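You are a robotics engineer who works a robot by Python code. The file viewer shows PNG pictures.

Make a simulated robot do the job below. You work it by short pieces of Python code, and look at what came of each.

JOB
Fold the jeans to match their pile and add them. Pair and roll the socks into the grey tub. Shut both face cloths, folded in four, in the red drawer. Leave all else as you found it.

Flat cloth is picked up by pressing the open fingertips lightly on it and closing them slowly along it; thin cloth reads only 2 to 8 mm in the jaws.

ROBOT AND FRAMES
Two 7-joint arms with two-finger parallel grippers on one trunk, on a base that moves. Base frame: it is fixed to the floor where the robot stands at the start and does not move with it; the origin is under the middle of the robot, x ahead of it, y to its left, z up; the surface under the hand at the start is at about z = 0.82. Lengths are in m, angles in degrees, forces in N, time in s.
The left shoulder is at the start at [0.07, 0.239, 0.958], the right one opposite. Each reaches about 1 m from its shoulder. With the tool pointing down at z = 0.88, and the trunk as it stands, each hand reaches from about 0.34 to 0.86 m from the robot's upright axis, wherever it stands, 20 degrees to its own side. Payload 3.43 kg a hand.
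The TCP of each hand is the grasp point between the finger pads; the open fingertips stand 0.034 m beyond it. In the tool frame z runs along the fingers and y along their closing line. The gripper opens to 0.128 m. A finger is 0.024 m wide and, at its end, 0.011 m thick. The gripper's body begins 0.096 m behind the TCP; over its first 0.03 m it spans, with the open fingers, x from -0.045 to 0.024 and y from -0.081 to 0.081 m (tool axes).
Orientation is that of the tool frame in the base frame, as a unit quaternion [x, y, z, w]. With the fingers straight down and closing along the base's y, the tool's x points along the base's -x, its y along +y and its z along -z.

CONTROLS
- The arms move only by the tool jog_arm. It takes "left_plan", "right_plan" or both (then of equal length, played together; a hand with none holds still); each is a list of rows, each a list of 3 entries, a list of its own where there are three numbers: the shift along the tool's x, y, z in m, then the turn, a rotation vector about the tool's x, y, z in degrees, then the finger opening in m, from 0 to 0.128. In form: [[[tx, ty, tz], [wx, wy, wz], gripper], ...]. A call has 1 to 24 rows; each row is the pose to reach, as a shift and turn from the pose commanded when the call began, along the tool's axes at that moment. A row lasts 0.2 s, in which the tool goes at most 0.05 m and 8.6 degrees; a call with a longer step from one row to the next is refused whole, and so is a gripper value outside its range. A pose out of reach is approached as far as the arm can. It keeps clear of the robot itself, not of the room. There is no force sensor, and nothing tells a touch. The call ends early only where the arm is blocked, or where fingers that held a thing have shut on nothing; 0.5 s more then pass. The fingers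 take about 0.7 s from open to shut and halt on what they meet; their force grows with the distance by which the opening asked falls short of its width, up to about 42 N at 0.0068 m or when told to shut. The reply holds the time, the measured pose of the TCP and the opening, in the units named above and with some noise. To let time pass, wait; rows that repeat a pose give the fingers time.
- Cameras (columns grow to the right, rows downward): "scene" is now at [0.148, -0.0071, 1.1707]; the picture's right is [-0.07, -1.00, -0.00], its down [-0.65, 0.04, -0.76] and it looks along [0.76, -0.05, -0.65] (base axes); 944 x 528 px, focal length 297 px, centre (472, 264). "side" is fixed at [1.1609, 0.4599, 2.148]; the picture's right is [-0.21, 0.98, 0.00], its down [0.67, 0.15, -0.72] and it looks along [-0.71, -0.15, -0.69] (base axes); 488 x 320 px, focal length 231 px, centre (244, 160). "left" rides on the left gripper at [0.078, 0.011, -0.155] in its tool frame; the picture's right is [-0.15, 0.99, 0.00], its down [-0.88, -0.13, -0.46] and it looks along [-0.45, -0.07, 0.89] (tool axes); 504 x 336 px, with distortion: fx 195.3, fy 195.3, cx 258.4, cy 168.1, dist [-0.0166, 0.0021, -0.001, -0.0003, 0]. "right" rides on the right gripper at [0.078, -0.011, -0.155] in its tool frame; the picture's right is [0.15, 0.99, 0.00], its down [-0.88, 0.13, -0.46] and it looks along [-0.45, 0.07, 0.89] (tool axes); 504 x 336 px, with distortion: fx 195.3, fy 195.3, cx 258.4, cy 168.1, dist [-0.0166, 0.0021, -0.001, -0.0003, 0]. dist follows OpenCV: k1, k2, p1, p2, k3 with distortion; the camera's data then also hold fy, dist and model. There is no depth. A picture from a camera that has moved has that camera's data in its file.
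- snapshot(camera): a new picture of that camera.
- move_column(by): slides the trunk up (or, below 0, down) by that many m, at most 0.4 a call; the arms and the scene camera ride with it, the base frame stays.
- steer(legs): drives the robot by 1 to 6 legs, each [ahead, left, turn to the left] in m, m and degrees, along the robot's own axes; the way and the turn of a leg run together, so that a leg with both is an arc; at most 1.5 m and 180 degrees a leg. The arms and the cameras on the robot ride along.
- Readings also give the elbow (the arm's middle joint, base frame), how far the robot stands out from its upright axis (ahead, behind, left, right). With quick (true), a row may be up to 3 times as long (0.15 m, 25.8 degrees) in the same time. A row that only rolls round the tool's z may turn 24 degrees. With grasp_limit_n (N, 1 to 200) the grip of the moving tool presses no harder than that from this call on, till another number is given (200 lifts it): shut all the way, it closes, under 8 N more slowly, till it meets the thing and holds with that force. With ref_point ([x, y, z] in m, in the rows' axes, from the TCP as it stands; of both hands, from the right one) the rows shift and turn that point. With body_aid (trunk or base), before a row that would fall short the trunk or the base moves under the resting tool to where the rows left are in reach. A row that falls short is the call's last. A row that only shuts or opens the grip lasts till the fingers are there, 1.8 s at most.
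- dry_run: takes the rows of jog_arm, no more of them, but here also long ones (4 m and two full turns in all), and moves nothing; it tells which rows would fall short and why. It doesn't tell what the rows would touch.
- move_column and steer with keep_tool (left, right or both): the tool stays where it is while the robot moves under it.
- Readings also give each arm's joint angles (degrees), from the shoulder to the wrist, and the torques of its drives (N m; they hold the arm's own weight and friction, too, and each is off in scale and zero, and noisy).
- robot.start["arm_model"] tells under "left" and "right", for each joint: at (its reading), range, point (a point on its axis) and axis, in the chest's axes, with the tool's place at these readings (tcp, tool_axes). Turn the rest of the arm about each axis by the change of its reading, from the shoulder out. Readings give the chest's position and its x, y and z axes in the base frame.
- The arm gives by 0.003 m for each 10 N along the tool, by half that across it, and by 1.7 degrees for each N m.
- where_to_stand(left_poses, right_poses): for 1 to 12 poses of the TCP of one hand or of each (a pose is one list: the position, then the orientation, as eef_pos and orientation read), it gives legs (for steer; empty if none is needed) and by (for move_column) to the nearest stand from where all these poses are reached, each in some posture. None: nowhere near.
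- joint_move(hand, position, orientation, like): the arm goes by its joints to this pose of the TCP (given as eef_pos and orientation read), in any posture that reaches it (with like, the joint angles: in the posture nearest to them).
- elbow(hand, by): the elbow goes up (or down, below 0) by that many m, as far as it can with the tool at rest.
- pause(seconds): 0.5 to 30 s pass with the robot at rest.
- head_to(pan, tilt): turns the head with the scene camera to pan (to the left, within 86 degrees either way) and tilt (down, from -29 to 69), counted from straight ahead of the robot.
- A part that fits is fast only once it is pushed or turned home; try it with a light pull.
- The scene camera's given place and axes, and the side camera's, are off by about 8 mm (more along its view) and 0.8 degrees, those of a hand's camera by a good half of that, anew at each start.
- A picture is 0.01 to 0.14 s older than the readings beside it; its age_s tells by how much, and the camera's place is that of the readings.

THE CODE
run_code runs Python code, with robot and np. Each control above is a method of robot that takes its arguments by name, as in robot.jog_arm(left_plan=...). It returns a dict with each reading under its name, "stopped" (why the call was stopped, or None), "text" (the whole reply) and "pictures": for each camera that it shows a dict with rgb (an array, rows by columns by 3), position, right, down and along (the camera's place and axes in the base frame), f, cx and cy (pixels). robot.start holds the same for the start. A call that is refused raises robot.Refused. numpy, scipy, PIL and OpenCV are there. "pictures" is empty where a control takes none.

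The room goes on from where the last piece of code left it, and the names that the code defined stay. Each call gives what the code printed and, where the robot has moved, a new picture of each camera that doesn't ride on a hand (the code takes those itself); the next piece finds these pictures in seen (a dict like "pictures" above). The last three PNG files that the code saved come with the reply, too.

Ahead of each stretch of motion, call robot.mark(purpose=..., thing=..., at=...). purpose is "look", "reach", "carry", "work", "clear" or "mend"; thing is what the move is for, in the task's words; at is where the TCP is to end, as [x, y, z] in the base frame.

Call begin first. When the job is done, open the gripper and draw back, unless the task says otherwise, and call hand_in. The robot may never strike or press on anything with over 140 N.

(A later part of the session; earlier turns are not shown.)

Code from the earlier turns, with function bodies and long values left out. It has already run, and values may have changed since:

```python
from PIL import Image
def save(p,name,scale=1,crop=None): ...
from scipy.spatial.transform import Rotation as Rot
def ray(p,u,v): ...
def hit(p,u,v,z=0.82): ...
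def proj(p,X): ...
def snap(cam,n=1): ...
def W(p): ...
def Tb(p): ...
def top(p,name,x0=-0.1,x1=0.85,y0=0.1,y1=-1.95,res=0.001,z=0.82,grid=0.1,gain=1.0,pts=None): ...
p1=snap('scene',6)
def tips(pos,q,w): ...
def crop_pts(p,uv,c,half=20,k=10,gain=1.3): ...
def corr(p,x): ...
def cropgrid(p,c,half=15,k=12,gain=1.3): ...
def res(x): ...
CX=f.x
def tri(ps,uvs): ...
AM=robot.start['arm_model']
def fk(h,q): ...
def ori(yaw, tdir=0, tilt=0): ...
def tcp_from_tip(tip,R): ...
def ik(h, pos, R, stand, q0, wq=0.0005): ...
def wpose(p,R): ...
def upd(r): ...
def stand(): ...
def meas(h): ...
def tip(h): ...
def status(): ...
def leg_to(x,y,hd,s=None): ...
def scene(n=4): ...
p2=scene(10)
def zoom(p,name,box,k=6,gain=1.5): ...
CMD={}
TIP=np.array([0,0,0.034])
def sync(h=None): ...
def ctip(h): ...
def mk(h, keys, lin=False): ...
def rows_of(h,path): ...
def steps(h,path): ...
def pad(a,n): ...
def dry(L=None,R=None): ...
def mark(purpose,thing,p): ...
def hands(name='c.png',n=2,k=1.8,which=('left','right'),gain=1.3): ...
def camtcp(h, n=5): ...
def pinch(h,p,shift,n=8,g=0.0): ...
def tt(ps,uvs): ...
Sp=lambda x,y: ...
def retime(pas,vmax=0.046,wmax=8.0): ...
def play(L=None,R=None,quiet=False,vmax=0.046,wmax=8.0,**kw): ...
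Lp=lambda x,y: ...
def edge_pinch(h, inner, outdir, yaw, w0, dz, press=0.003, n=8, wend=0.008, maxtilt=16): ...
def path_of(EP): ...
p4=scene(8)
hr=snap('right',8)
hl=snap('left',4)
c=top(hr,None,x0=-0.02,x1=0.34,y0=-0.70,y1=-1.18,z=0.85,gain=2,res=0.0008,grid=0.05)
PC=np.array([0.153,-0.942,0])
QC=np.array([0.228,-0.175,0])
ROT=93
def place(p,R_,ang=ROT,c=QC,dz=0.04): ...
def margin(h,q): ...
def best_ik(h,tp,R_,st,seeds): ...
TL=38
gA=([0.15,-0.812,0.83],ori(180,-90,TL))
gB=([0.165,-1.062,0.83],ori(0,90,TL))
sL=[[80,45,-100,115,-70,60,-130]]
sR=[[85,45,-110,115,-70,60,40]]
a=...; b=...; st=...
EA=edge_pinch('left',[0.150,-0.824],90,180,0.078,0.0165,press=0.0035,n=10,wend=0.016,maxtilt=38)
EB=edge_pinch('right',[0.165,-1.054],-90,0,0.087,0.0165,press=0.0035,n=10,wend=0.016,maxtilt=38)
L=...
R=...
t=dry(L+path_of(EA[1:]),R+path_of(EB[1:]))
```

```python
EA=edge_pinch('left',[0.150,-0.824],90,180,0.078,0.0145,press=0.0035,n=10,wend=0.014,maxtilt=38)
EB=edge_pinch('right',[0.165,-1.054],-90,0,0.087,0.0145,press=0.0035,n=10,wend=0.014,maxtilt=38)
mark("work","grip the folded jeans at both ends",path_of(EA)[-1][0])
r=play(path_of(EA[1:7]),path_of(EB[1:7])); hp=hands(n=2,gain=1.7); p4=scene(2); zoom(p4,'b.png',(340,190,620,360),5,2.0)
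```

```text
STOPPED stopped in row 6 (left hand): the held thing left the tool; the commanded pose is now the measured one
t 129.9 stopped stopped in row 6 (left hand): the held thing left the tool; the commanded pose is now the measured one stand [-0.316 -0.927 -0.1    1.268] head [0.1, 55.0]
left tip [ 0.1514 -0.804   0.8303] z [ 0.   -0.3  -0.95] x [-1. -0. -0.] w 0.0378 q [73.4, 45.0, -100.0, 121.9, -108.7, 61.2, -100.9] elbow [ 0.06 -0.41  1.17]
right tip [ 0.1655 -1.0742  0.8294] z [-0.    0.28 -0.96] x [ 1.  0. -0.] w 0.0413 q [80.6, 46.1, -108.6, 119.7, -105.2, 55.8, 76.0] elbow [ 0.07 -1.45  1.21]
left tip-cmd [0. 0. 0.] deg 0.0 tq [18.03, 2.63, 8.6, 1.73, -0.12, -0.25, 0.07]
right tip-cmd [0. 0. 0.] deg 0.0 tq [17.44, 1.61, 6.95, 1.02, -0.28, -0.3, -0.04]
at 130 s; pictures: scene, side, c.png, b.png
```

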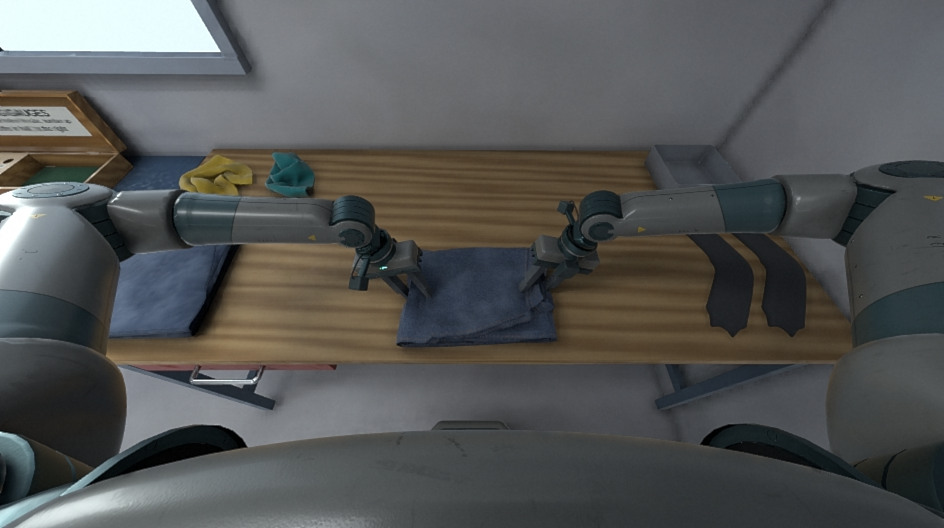

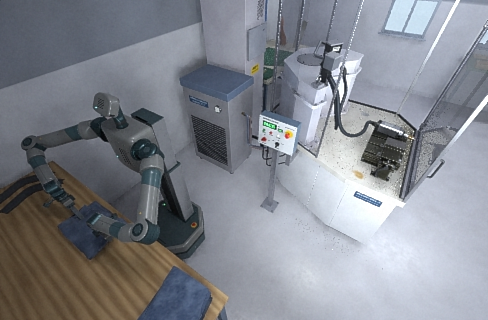

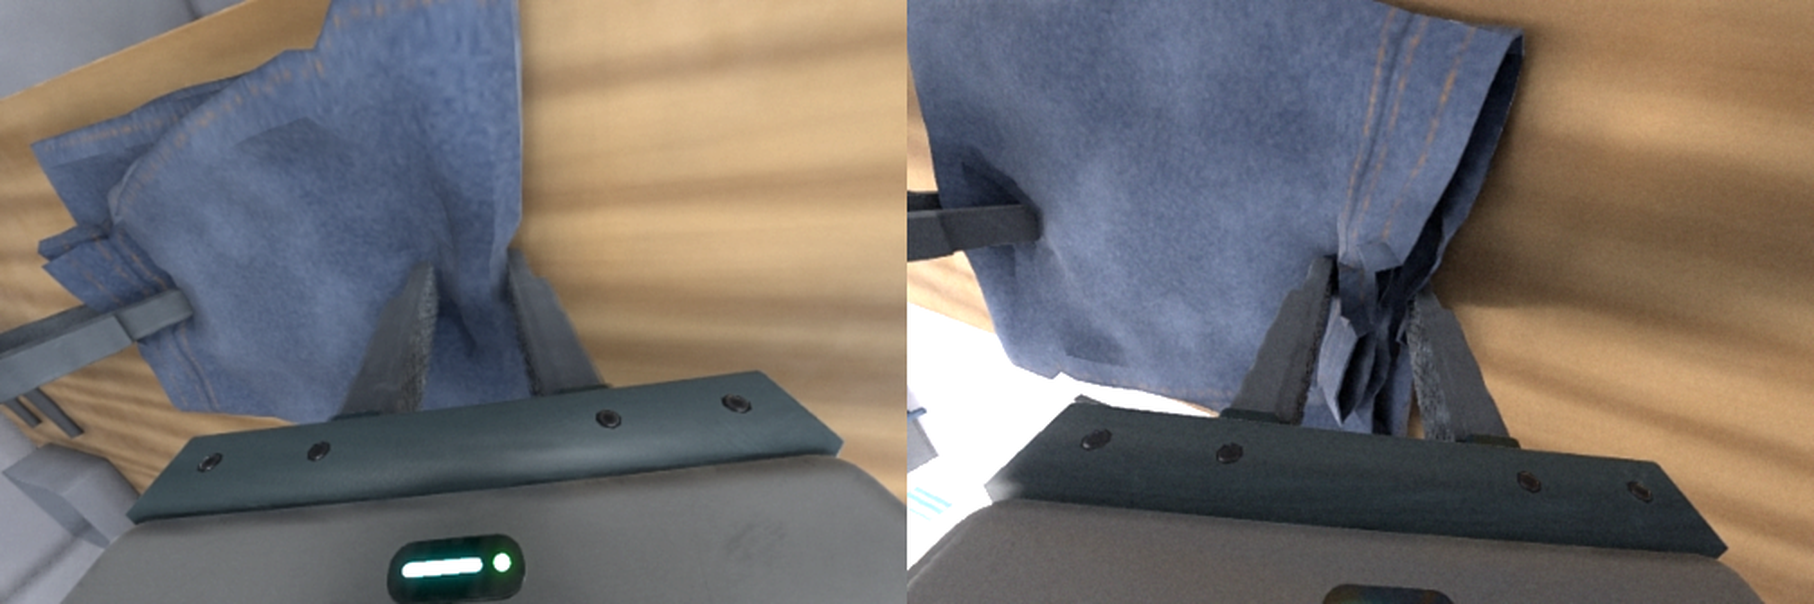

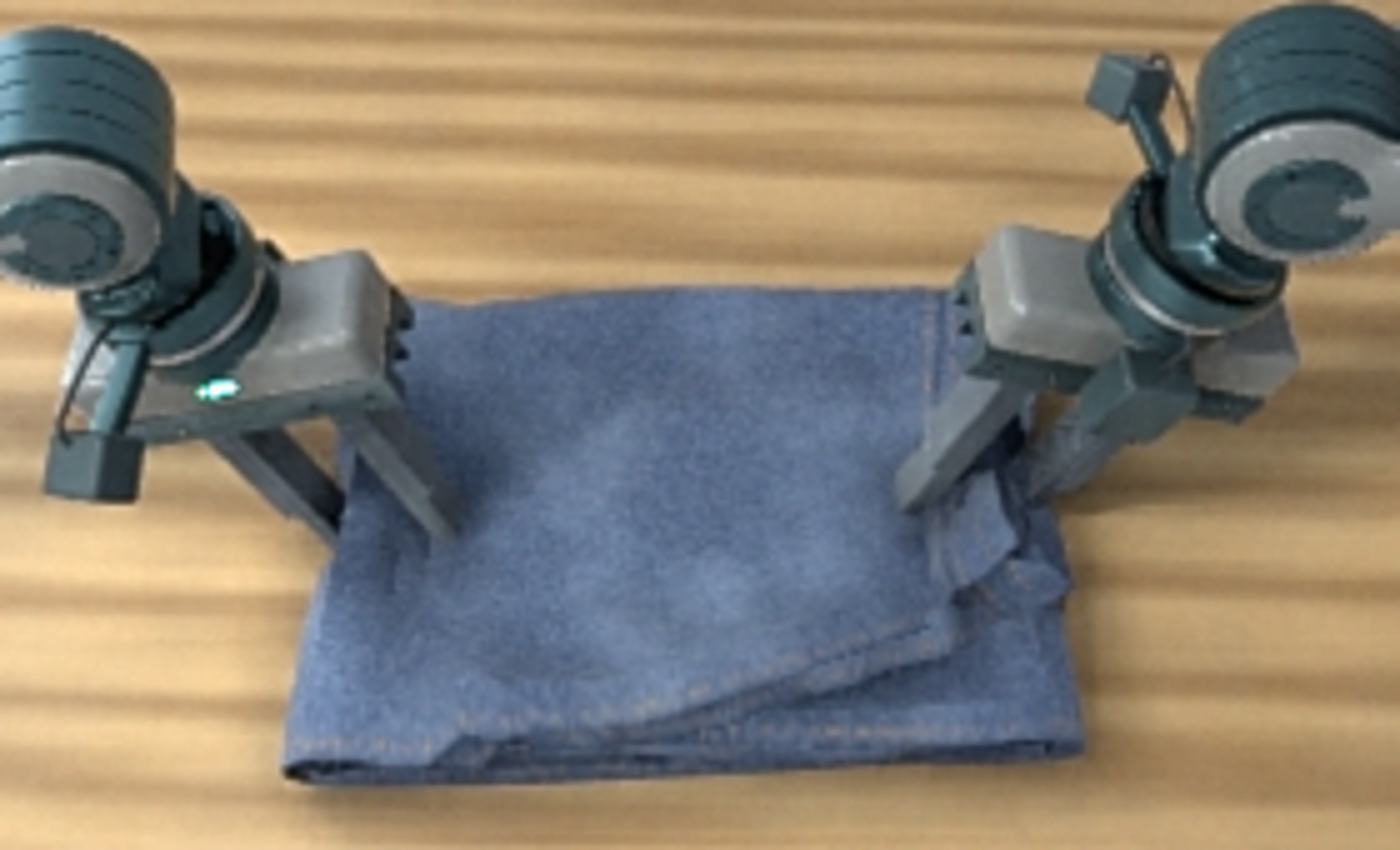

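```python
GR={'left':0.0378,'right':0.0413}
r=play(path_of(EA[7:]+[EA[-1]]),path_of(EB[7:]+[EB[-1]])); hp=hands(n=2,gain=1.7); p4=scene(2); zoom(p4,'b.png',(340,190,620,360),5,2.0)
```

```text
t 131.8 stopped None stand [-0.316 -0.927 -0.1    1.268] head [0.1, 55.0]
left tip [ 0.15   -0.8174  0.8312] z [ 0.   -0.58 -0.82] x [-1. -0. -0.] w 0.0117 q [66.3, 52.4, -96.5, 118.9, -99.5, 42.9, -117.9] elbow [ 0.01 -0.37  1.15]
right tip [ 0.1654 -1.0648  0.8319] z [-0.    0.57 -0.82] x [1. 0. 0.] w 0.0215 q [73.2, 54.1, -104.3, 116.0, -91.7, 39.1, 54.3] elbow [ 0.02 -1.49  1.18]
left tip-cmd [-0.      0.0009  0.0047] deg 0.4 tq [12.76, 1.97, 5.26, 0.58, -0.17, 0.19, -0.01]
right tip-cmd [ 0.0004 -0.0051  0.0054] deg 0.7 tq [11.64, -1.54, 4.22, 1.95, -0.21, -0.84, 0.04]
at 132 s; pictures: scene, side, c.png, b.png
```

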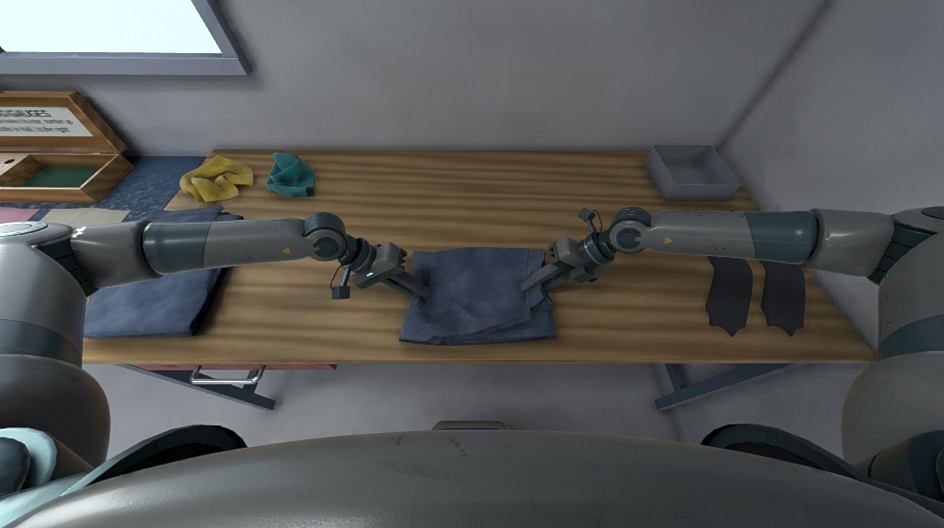

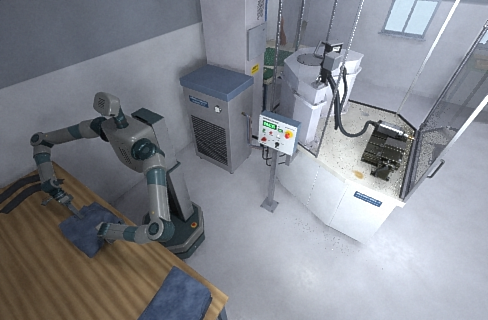

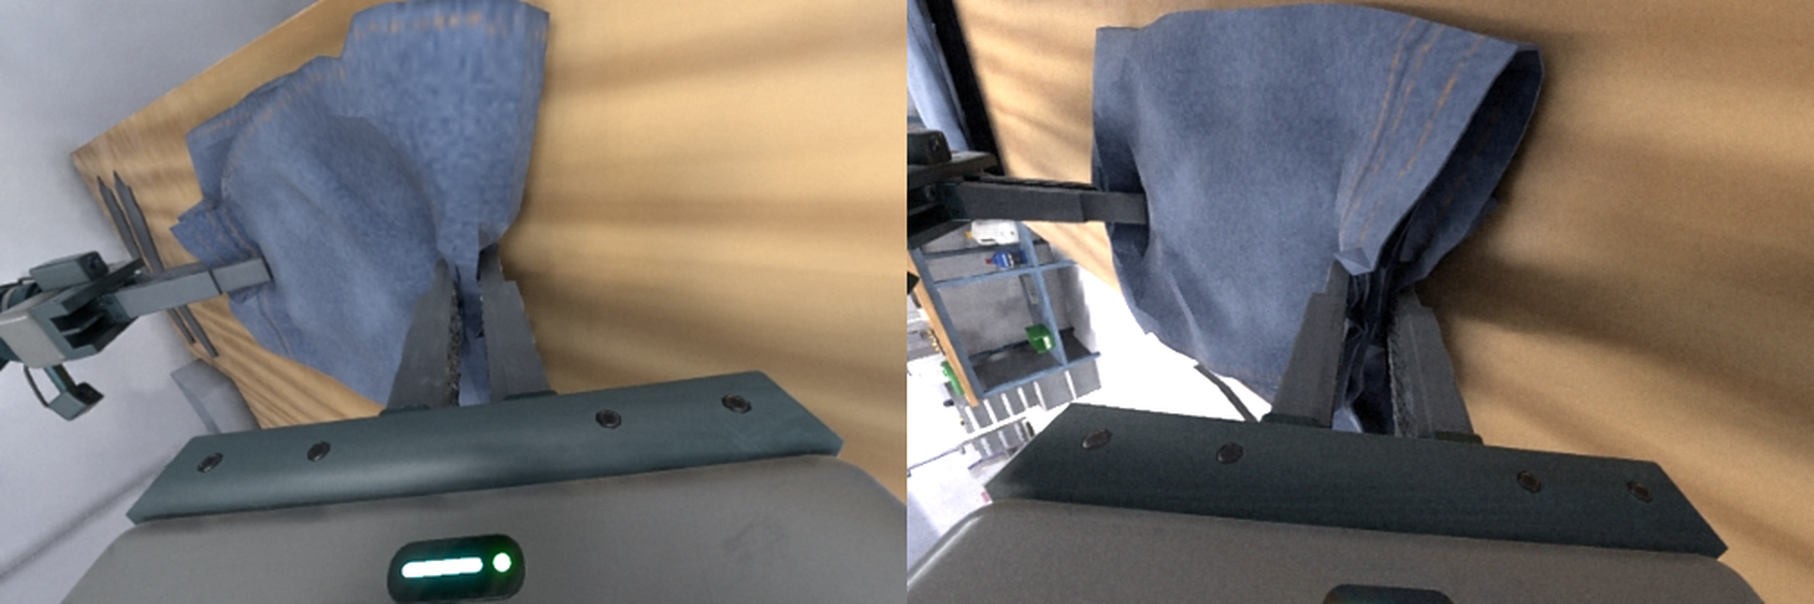

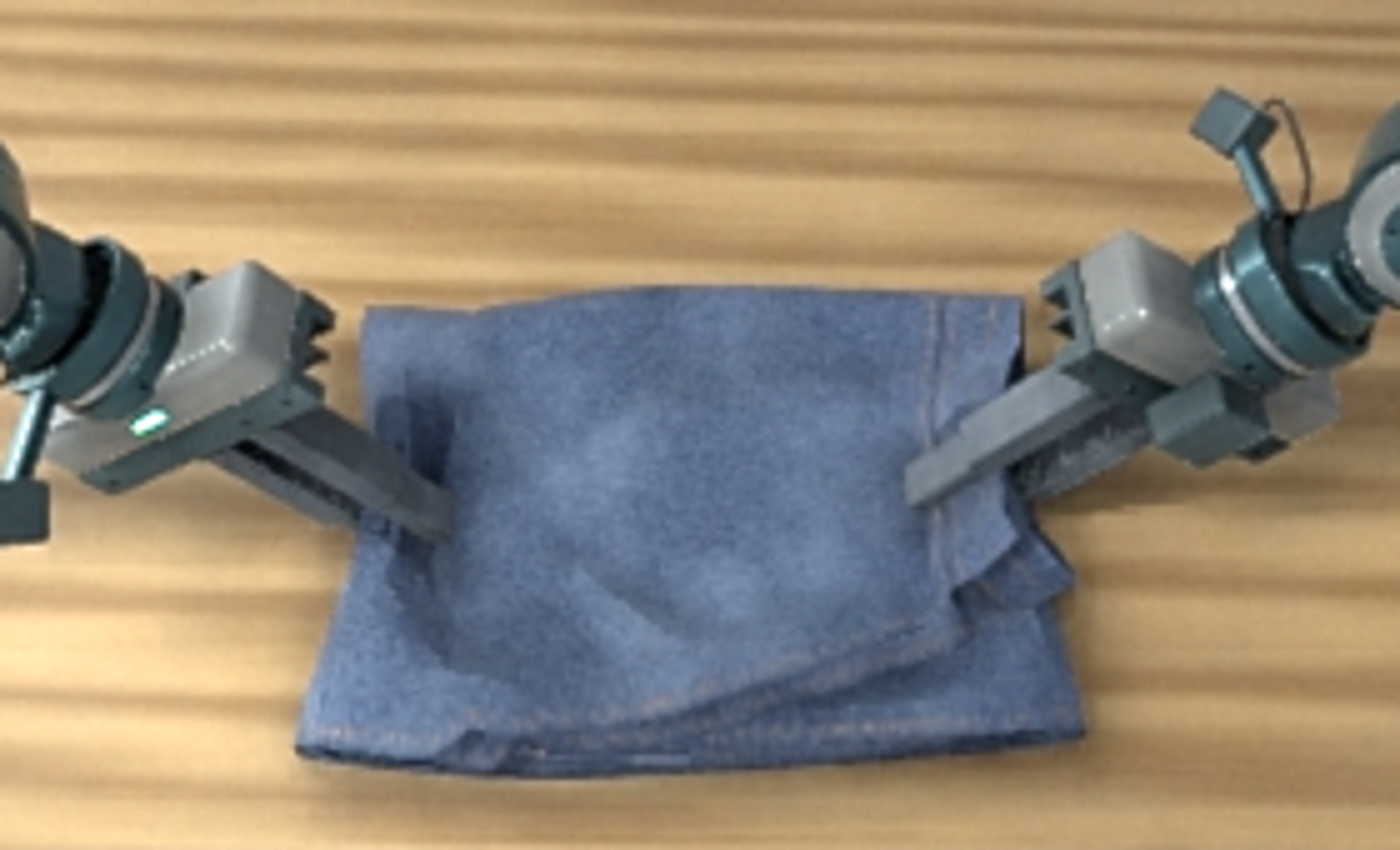

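```python
tA=tip('left'); tB=tip('right'); RA=ori(180,-90,40); RB=ori(0,90,40)
L=mk('left',[(2,tA+[0,0,0.015],None,None),(5,tA+[0,-0.003,0.14],RA,None)]); R=mk('right',[(2,tB+[0,0,0.015],None,None),(5,tB+[0,0.003,0.14],RB,None)])
mark("carry","the folded jeans to their pile",L[-1][0])
r=play(L,R); hp=hands(n=1,gain=1.7); p4=scene(1); zoom(p4,'b.png',(330,150,630,360),5,2.0); zoom(snap('side',1),'a.png',(20,160,180,290),7,1.5)
```

```text
t 134.0 stopped None stand [-0.316 -0.927  0.     1.268] head [0.1, 55.0]
left tip [ 0.1507 -0.8219  0.9695] z [ 0.   -0.64 -0.77] x [-1.  0. -0.] w 0.0109 q [77.9, 57.2, -90.7, 127.6, -86.1, 48.4, -115.9] elbow [ 0.01 -0.34  1.21]
right tip [ 0.1657 -1.0616  0.9703] z [ 0.    0.64 -0.77] x [1. 0. 0.] w 0.0211 q [84.7, 60.1, -98.8, 124.3, -78.2, 45.6, 54.7] elbow [-0.01 -1.52  1.24]
left tip-cmd [ 0.0008 -0.0015 -0.0017] deg 0.44 tq [18.39, 3.35, 11.24, 1.04, 0.25, -0.85, 0.04]
right tip-cmd [ 0.0003  0.0003 -0.0016] deg 0.49 tq [17.23, 1.9, 8.81, 0.6, 0.09, -0.87, -0.07]
at 135 s; pictures: scene, side, c.png, b.png, a.png
```

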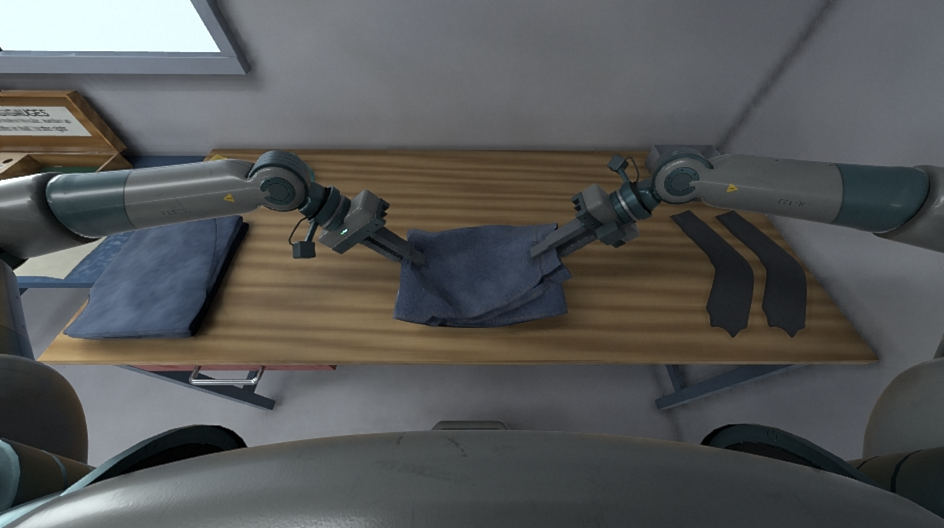

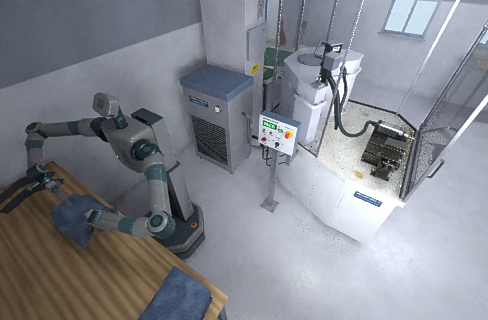

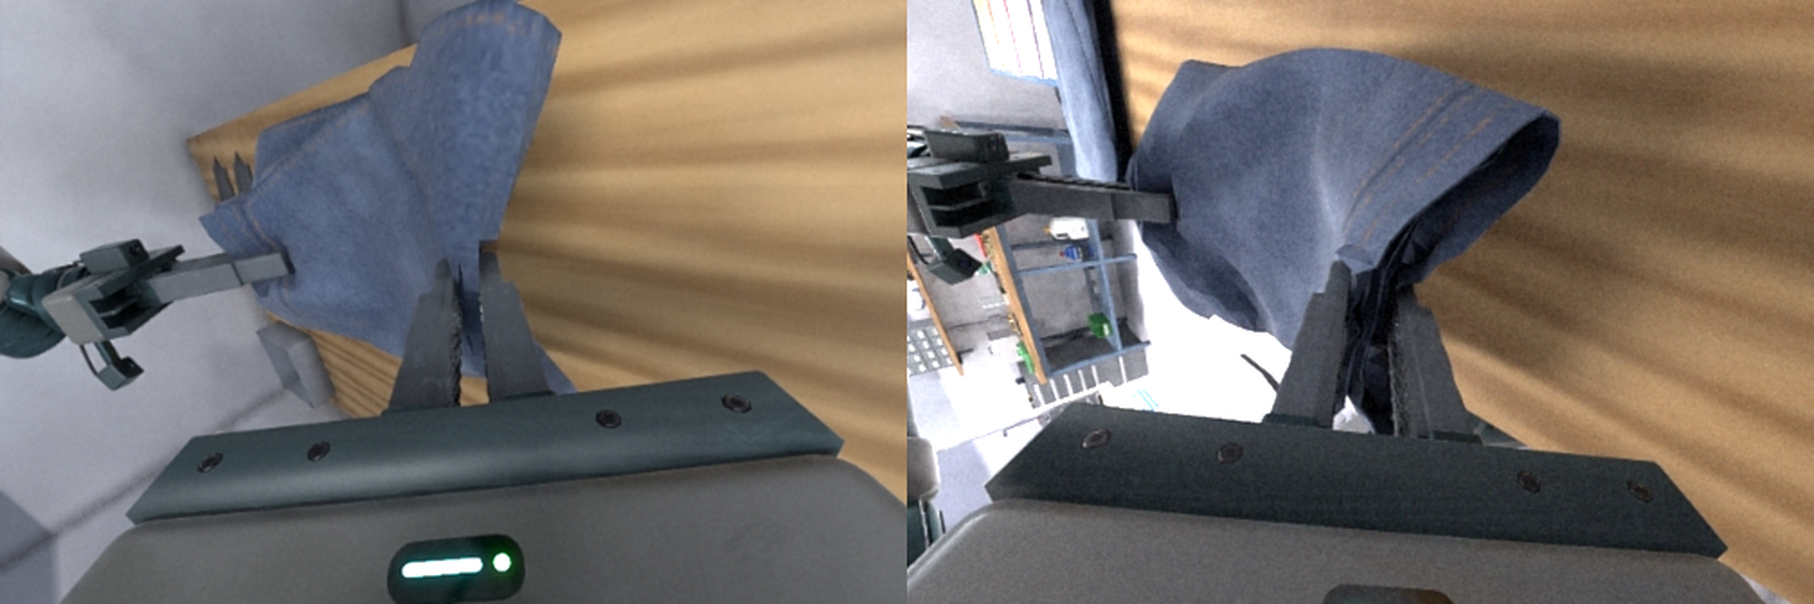

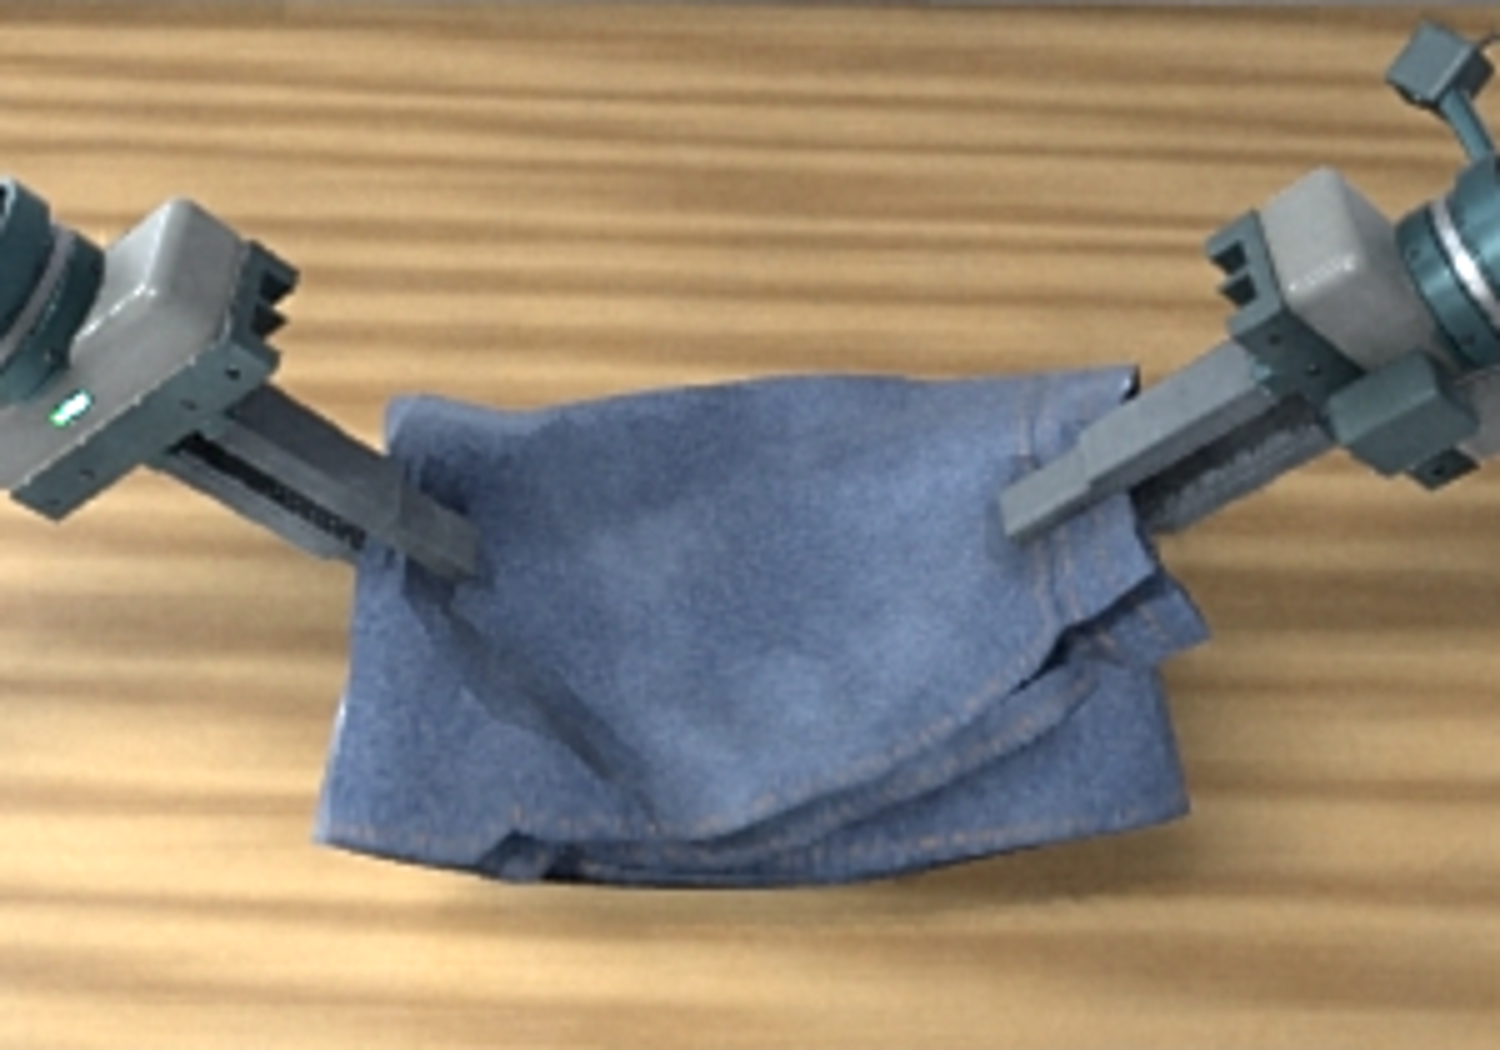

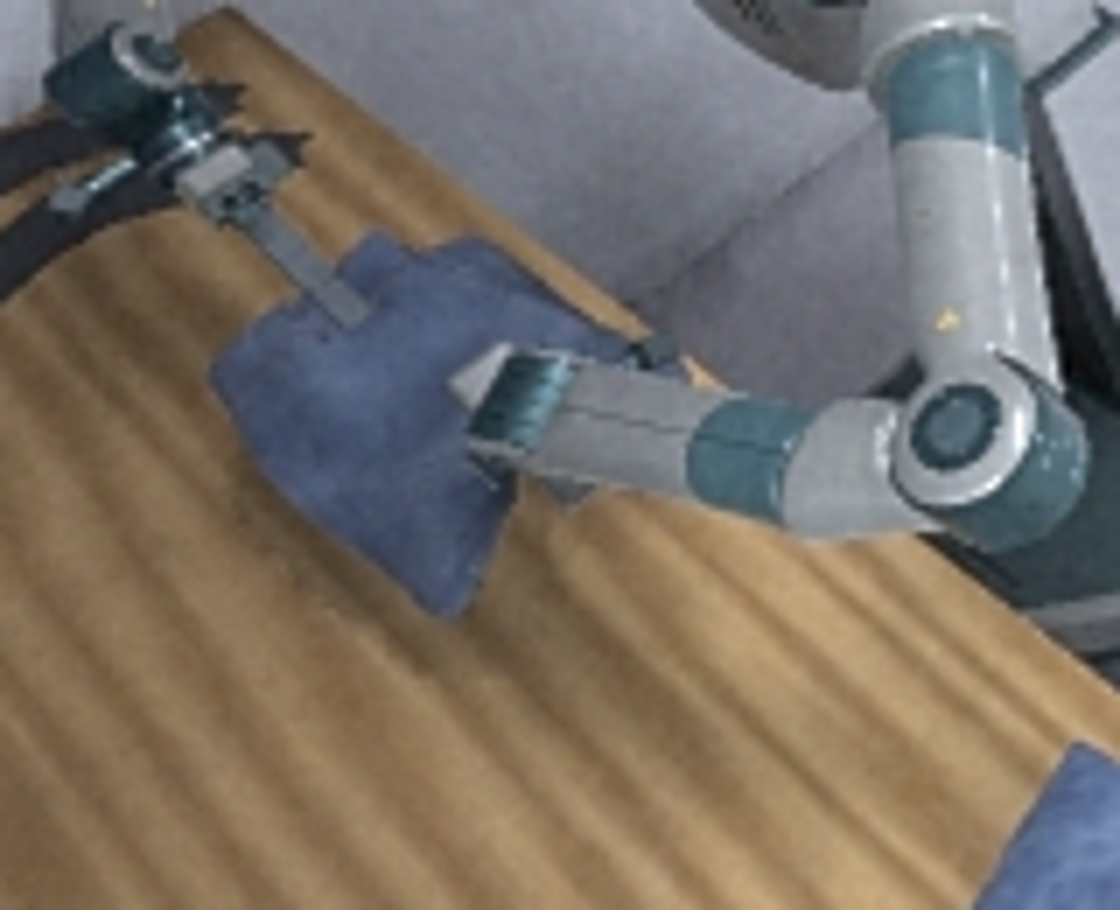

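```python
ST2=[-0.20,-0.58,65]
s0=stand(); tA=ctip('left'); tB=ctip('right')
def carry_path(h,c0,c1,ang,dz,n,tilt_R=None):
    t0=ctip(h); R0=CMD[h][1]; out=[]
    for s in np.linspace(0,1,n+1)[1:]:
        e=s*s*(3-2*s)*0.6+0.4*s; Z=Rot.from_euler('z',ang*e,degrees=True)
        tp=Z.apply(t0-c0)+c0+(c1-c0)*e+np.array([0,0,dz*min(1,1.6*s)]); R_=Z*R0
        out.append((tp-R_.apply(TIP),R_,GR[h]))
    return out
rel=Rot.from_euler('z',-ST2[2],degrees=True).apply(QC-[ST2[0],ST2[1],0]); c1=np.array([s0[0],s0[1],0])+rel; print(rel,c1)
L=carry_path('left',PC,c1,ROT-ST2[2],0.035,8); R=carry_path('right',PC,c1,ROT-ST2[2],0.035,8)
t=dry(L,R)
if 'every row' in t:
    mark("carry","the folded jeans to their pile",QC+[0,0,1.03])
    r=play(L,R)
    if not r['stopped']:
        r=upd(robot.steer(legs=[leg_to(*ST2)])); sync(); status()
        r=upd(robot.head_to(pan=-25,tilt=55))
        p5=scene(2); top(p5,'a.png',x0=-0.1,x1=0.6,y0=0.15,y1=-0.5,z=0.858,gain=1.6,res=0.0008,grid=0.05); hp=hands(n=1,gain=1.5)
```

```text
[ 0.5479 -0.2167  0.    ] [ 0.2323 -1.1439  0.    ]
left max step [0.036 4.484] rows 8
right max step [0.038 4.484] rows 8
every row is in reach
t 137.0 stopped None stand [-0.316 -0.927  0.     1.268] head [0.1, 55.0]
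left tip [ 0.1733 -1.0406  1.0032] z [ 0.3  -0.56 -0.77] x [-0.88 -0.47 -0.  ] w 0.0109 q [76.9, 22.0, -86.1, 129.7, -129.2, 69.0, -41.8] elbow [ 0.15 -0.56  1.18]
right tip [ 0.2992 -1.2438  1.0061] z [-0.3   0.57 -0.77] x [0.89 0.46 0.  ] w 0.0191 q [84.9, 51.0, -89.2, 70.5, -52.7, 91.7, -9.0] elbow [ 0.05 -1.48  1.24]
left tip-cmd [ 0.0008 -0.0026 -0.003 ] deg 0.22 tq [21.98, 0.38, 11.57, 1.76, -0.62, -0.71, 0.19]
right tip-cmd [-0.0002  0.0002 -0.0008] deg 0.38 tq [24.54, 3.27, 9.38, -0.07, 0.45, 0.0, -0.04]
t 140.4 stopped None stand [-0.205 -0.578 64.3    1.268] head [0.1, 55.0]
left tip [ 0.1154 -0.1857  1.0031] z [ 0.64  0.02 -0.77] x [ 0.04 -1.   -0.  ] w 0.0105 q [76.9, 21.9, -86.1, 129.6, -129.2, 69.0, -41.8] elbow [-0.33  0.01  1.18]
right tip [ 0.3533 -0.1606  1.0054] z [-0.64 -0.02 -0.77] x [-0.04  1.    0.  ] w 0.0179 q [84.8, 50.8, -89.3, 70.2, -52.7, 92.0, -9.3] elbow [ 0.45 -0.49  1.24]
at 142 s; pictures: scene, side, a.png, c.png
```

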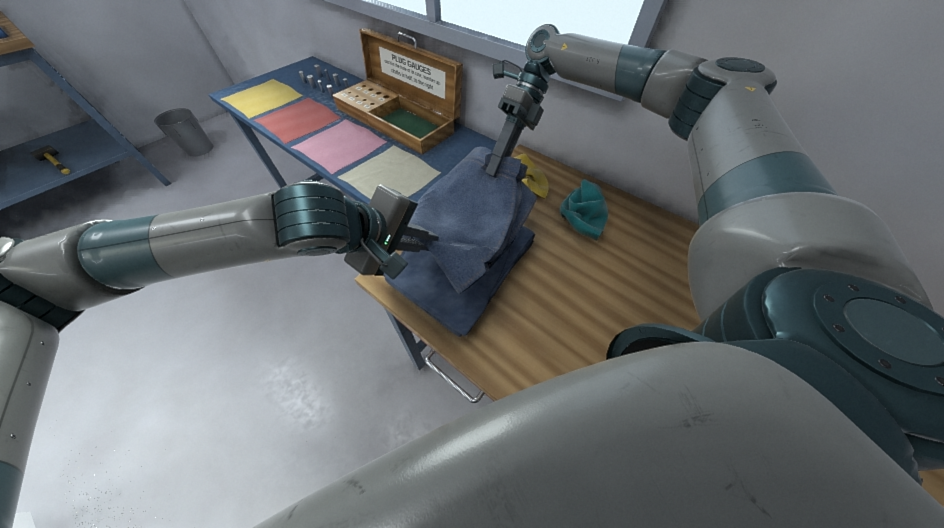

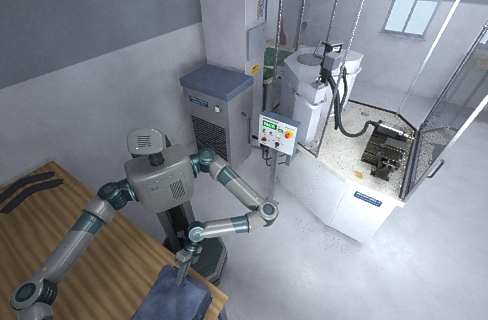

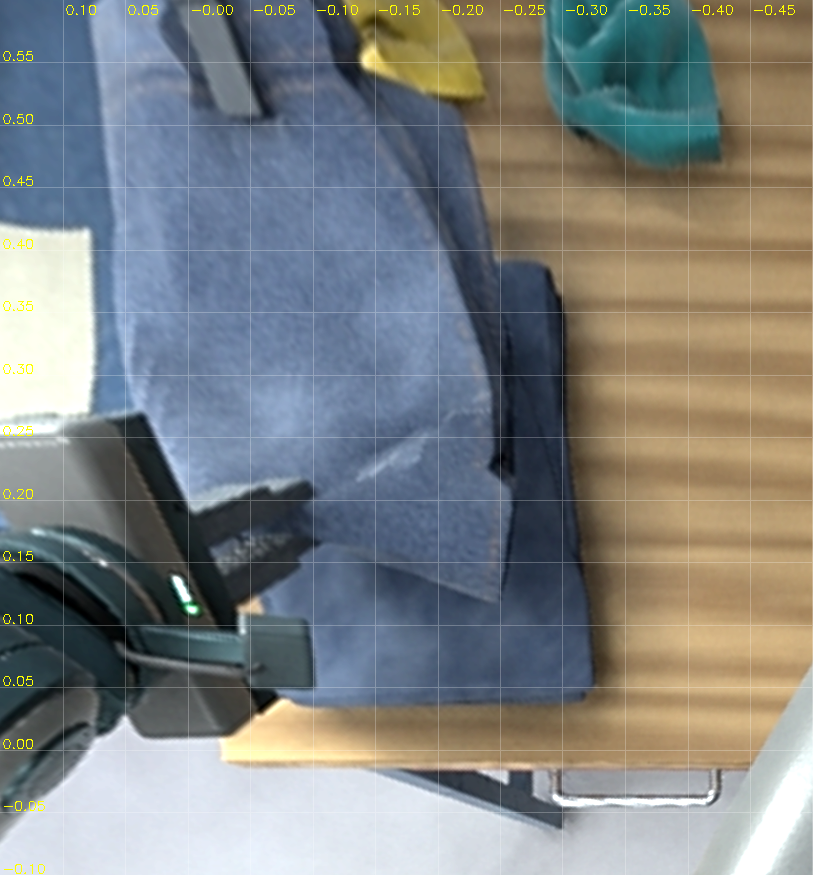

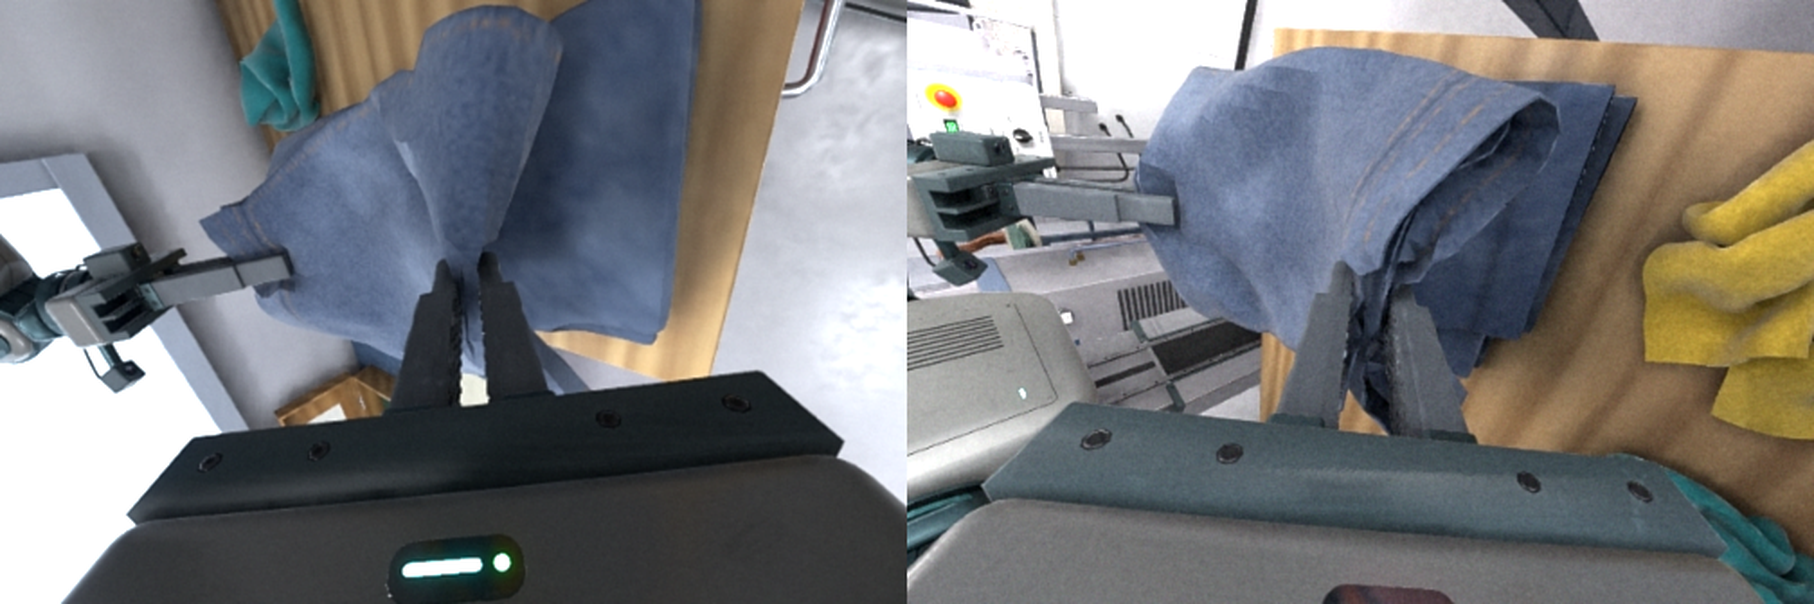

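```python
fA,RA2=place([0.150,-0.8174,0.838],ori(180,-90,40)); fB,RB2=place([0.1654,-1.0648,0.841],ori(0,90,40)); print(fA,fB)
L=mk('left',[(3,fA+[0.002,0,0.075],RA2,None),(7,fA,None,None)]); R=mk('right',[(3,fB+[-0.002,0,0.075],RB2,None),(7,fB,None,None)])
t=dry(L,R)
if 'every row' in t:
    mark("carry","the folded jeans onto their pile",L[-1][0])
    r=play(L,R); p5=scene(3); top(p5,'a.png',x0=-0.1,x1=0.6,y0=0.15,y1=-0.5,z=0.88,gain=1.6,res=0.0008,grid=0.05); hp=hands(n=2,gain=1.5)
```

```text
[ 0.1037 -0.1845  0.878 ] [ 0.35   -0.1562  0.881 ]
left max step [0.019 0.346] rows 10
right max step [0.018 0.284] rows 10
every row is in reach
t 144.4 stopped None stand [-0.205 -0.578 64.3    1.268] head [-25.0, 55.0]
left tip [ 0.1008 -0.1853  0.8871] z [ 0.66  0.03 -0.75] x [ 0.05 -1.    0.  ] w 0.0109 q [64.1, 24.8, -92.9, 125.3, -145.2, 61.3, -44.2] elbow [-0.37 -0.02  1.09]
right tip [ 0.348  -0.1563  0.8889] z [-0.65 -0.04 -0.76] x [-0.05  1.   -0.  ] w 0.0179 q [74.3, 45.8, -89.5, 60.9, -54.9, 87.2, -19.4] elbow [ 0.43 -0.46  1.18]
left tip-cmd [-0.0029 -0.0008  0.0091] deg 1.22 tq [14.44, 1.99, 3.3, -1.2, 0.85, 0.98, 0.0]
right tip-cmd [-0.002  -0.0001  0.0079] deg 0.84 tq [16.52, 2.18, 4.07, -0.34, -1.12, -1.04, -0.1]
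at 144 s; pictures: scene, side, a.png, c.png
```

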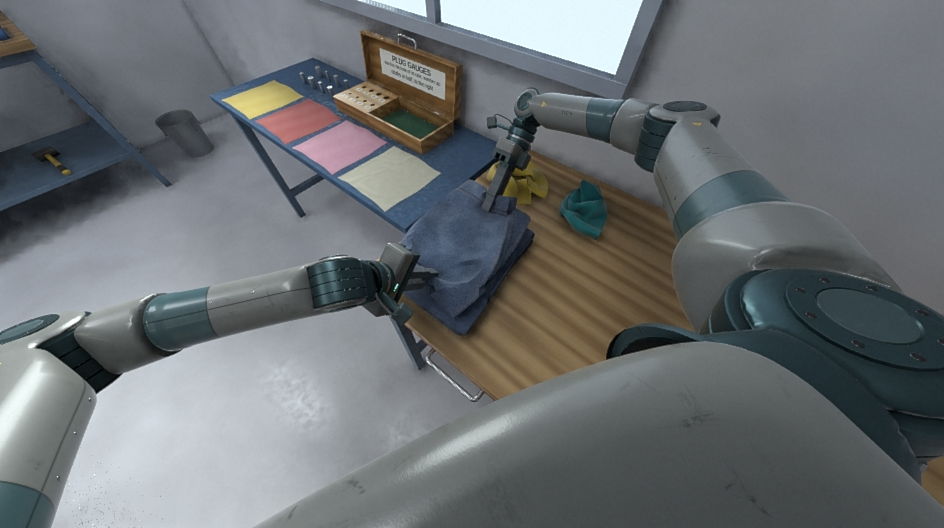

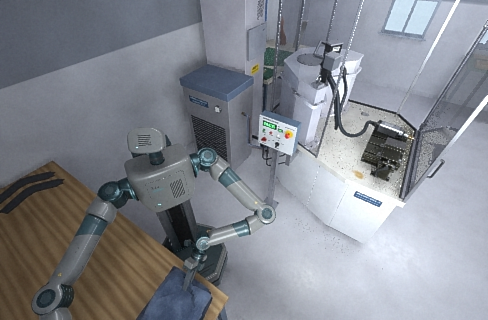

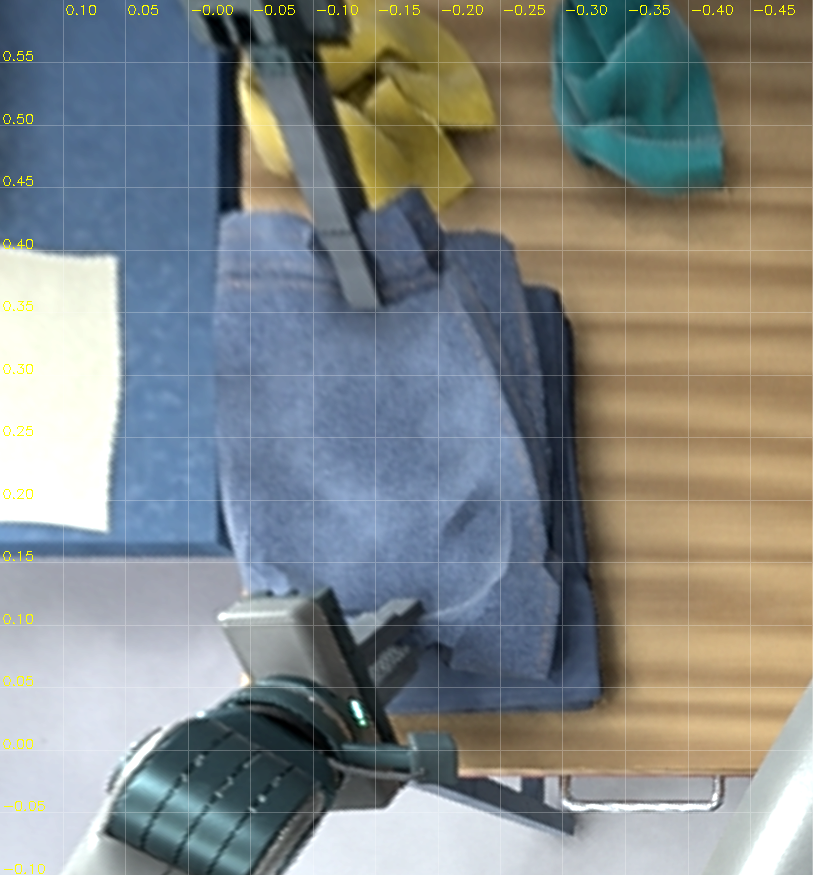

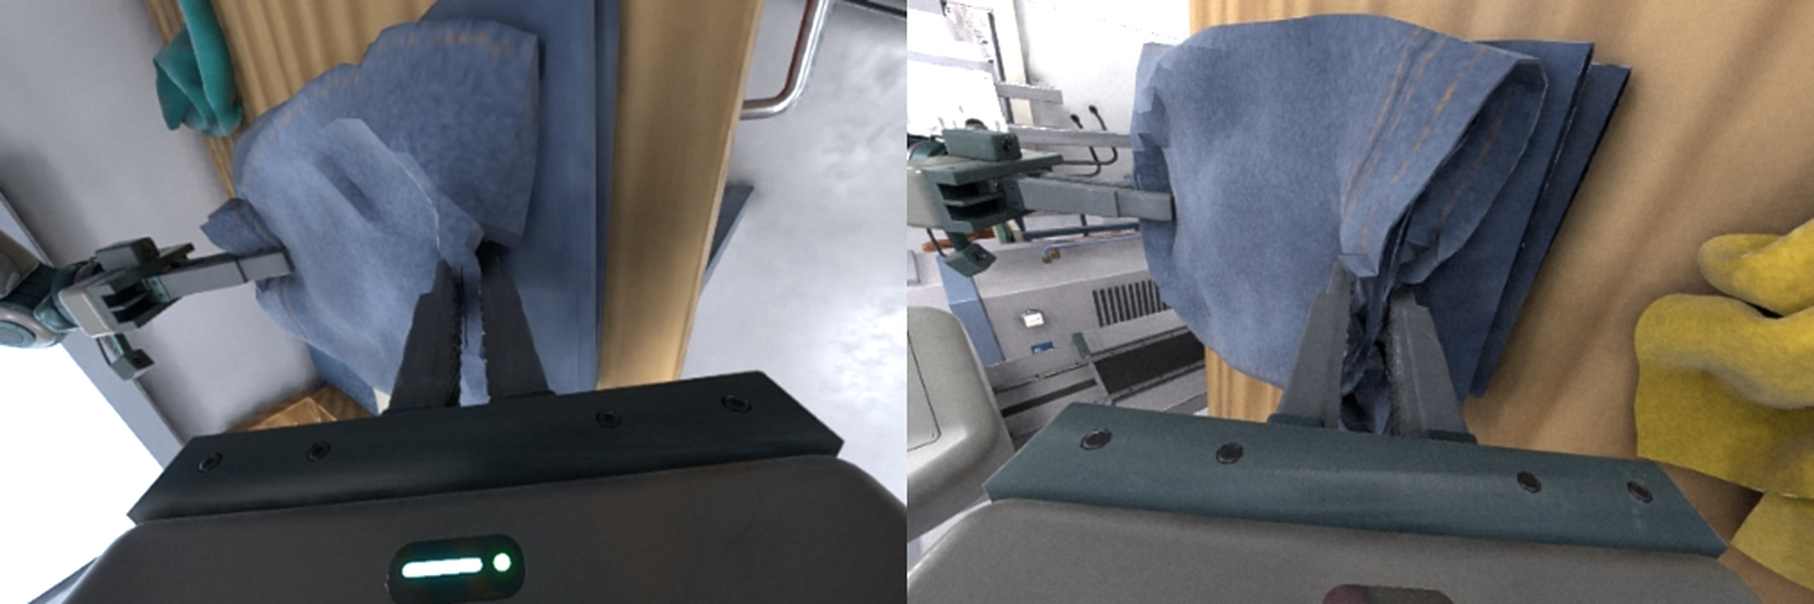

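```python
tA=tip('left'); tB=tip('right'); ax=np.array([np.cos(np.radians(6)),np.sin(np.radians(6)),0])
mark("carry","the folded jeans onto their pile",tA-0.016*ax+[0,0,0.03])
L=mk('left',[(1,tA+[0,0,0.005],None,None),(3,tA-0.016*ax+[0,-0.002,0.006],None,None)])
R=mk('right',[(1,tB+[0,0,0.005],None,None),(3,tB-0.002*ax+[0,-0.003,0.006],None,None)])
r=play(L,R); p5=scene(2); top(p5,'a.png',x0=-0.1,x1=0.6,y0=0.15,y1=-0.5,z=0.89,gain=1.6,res=0.0008,grid=0.05); hp=hands(n=2,gain=1.5)
```

```text
t 145.7 stopped None stand [-0.205 -0.578 64.3    1.268] head [-25.0, 55.0]
left tip [ 0.0873 -0.1879  0.8942] z [ 0.65  0.03 -0.76] x [ 0.05 -1.    0.  ] w 0.0105 q [64.4, 26.2, -92.5, 128.6, -145.0, 63.6, -43.3] elbow [-0.38 -0.02  1.1 ]
right tip [ 0.3442 -0.1579  0.8953] z [-0.64 -0.03 -0.76] x [-0.05  1.   -0.  ] w 0.0179 q [75.1, 47.4, -89.4, 65.2, -55.5, 86.0, -16.7] elbow [ 0.44 -0.47  1.19]
left tip-cmd [0.0024 0.0011 0.0011] deg 0.55 tq [16.95, 3.26, 6.84, 4.34, 0.75, 0.34, 0.07]
right tip-cmd [-0.0018  0.0016  0.0005] deg 0.36 tq [21.99, 7.22, 7.56, -0.13, -0.05, 0.44, -0.1]
at 146 s; pictures: scene, side, a.png, c.png
```

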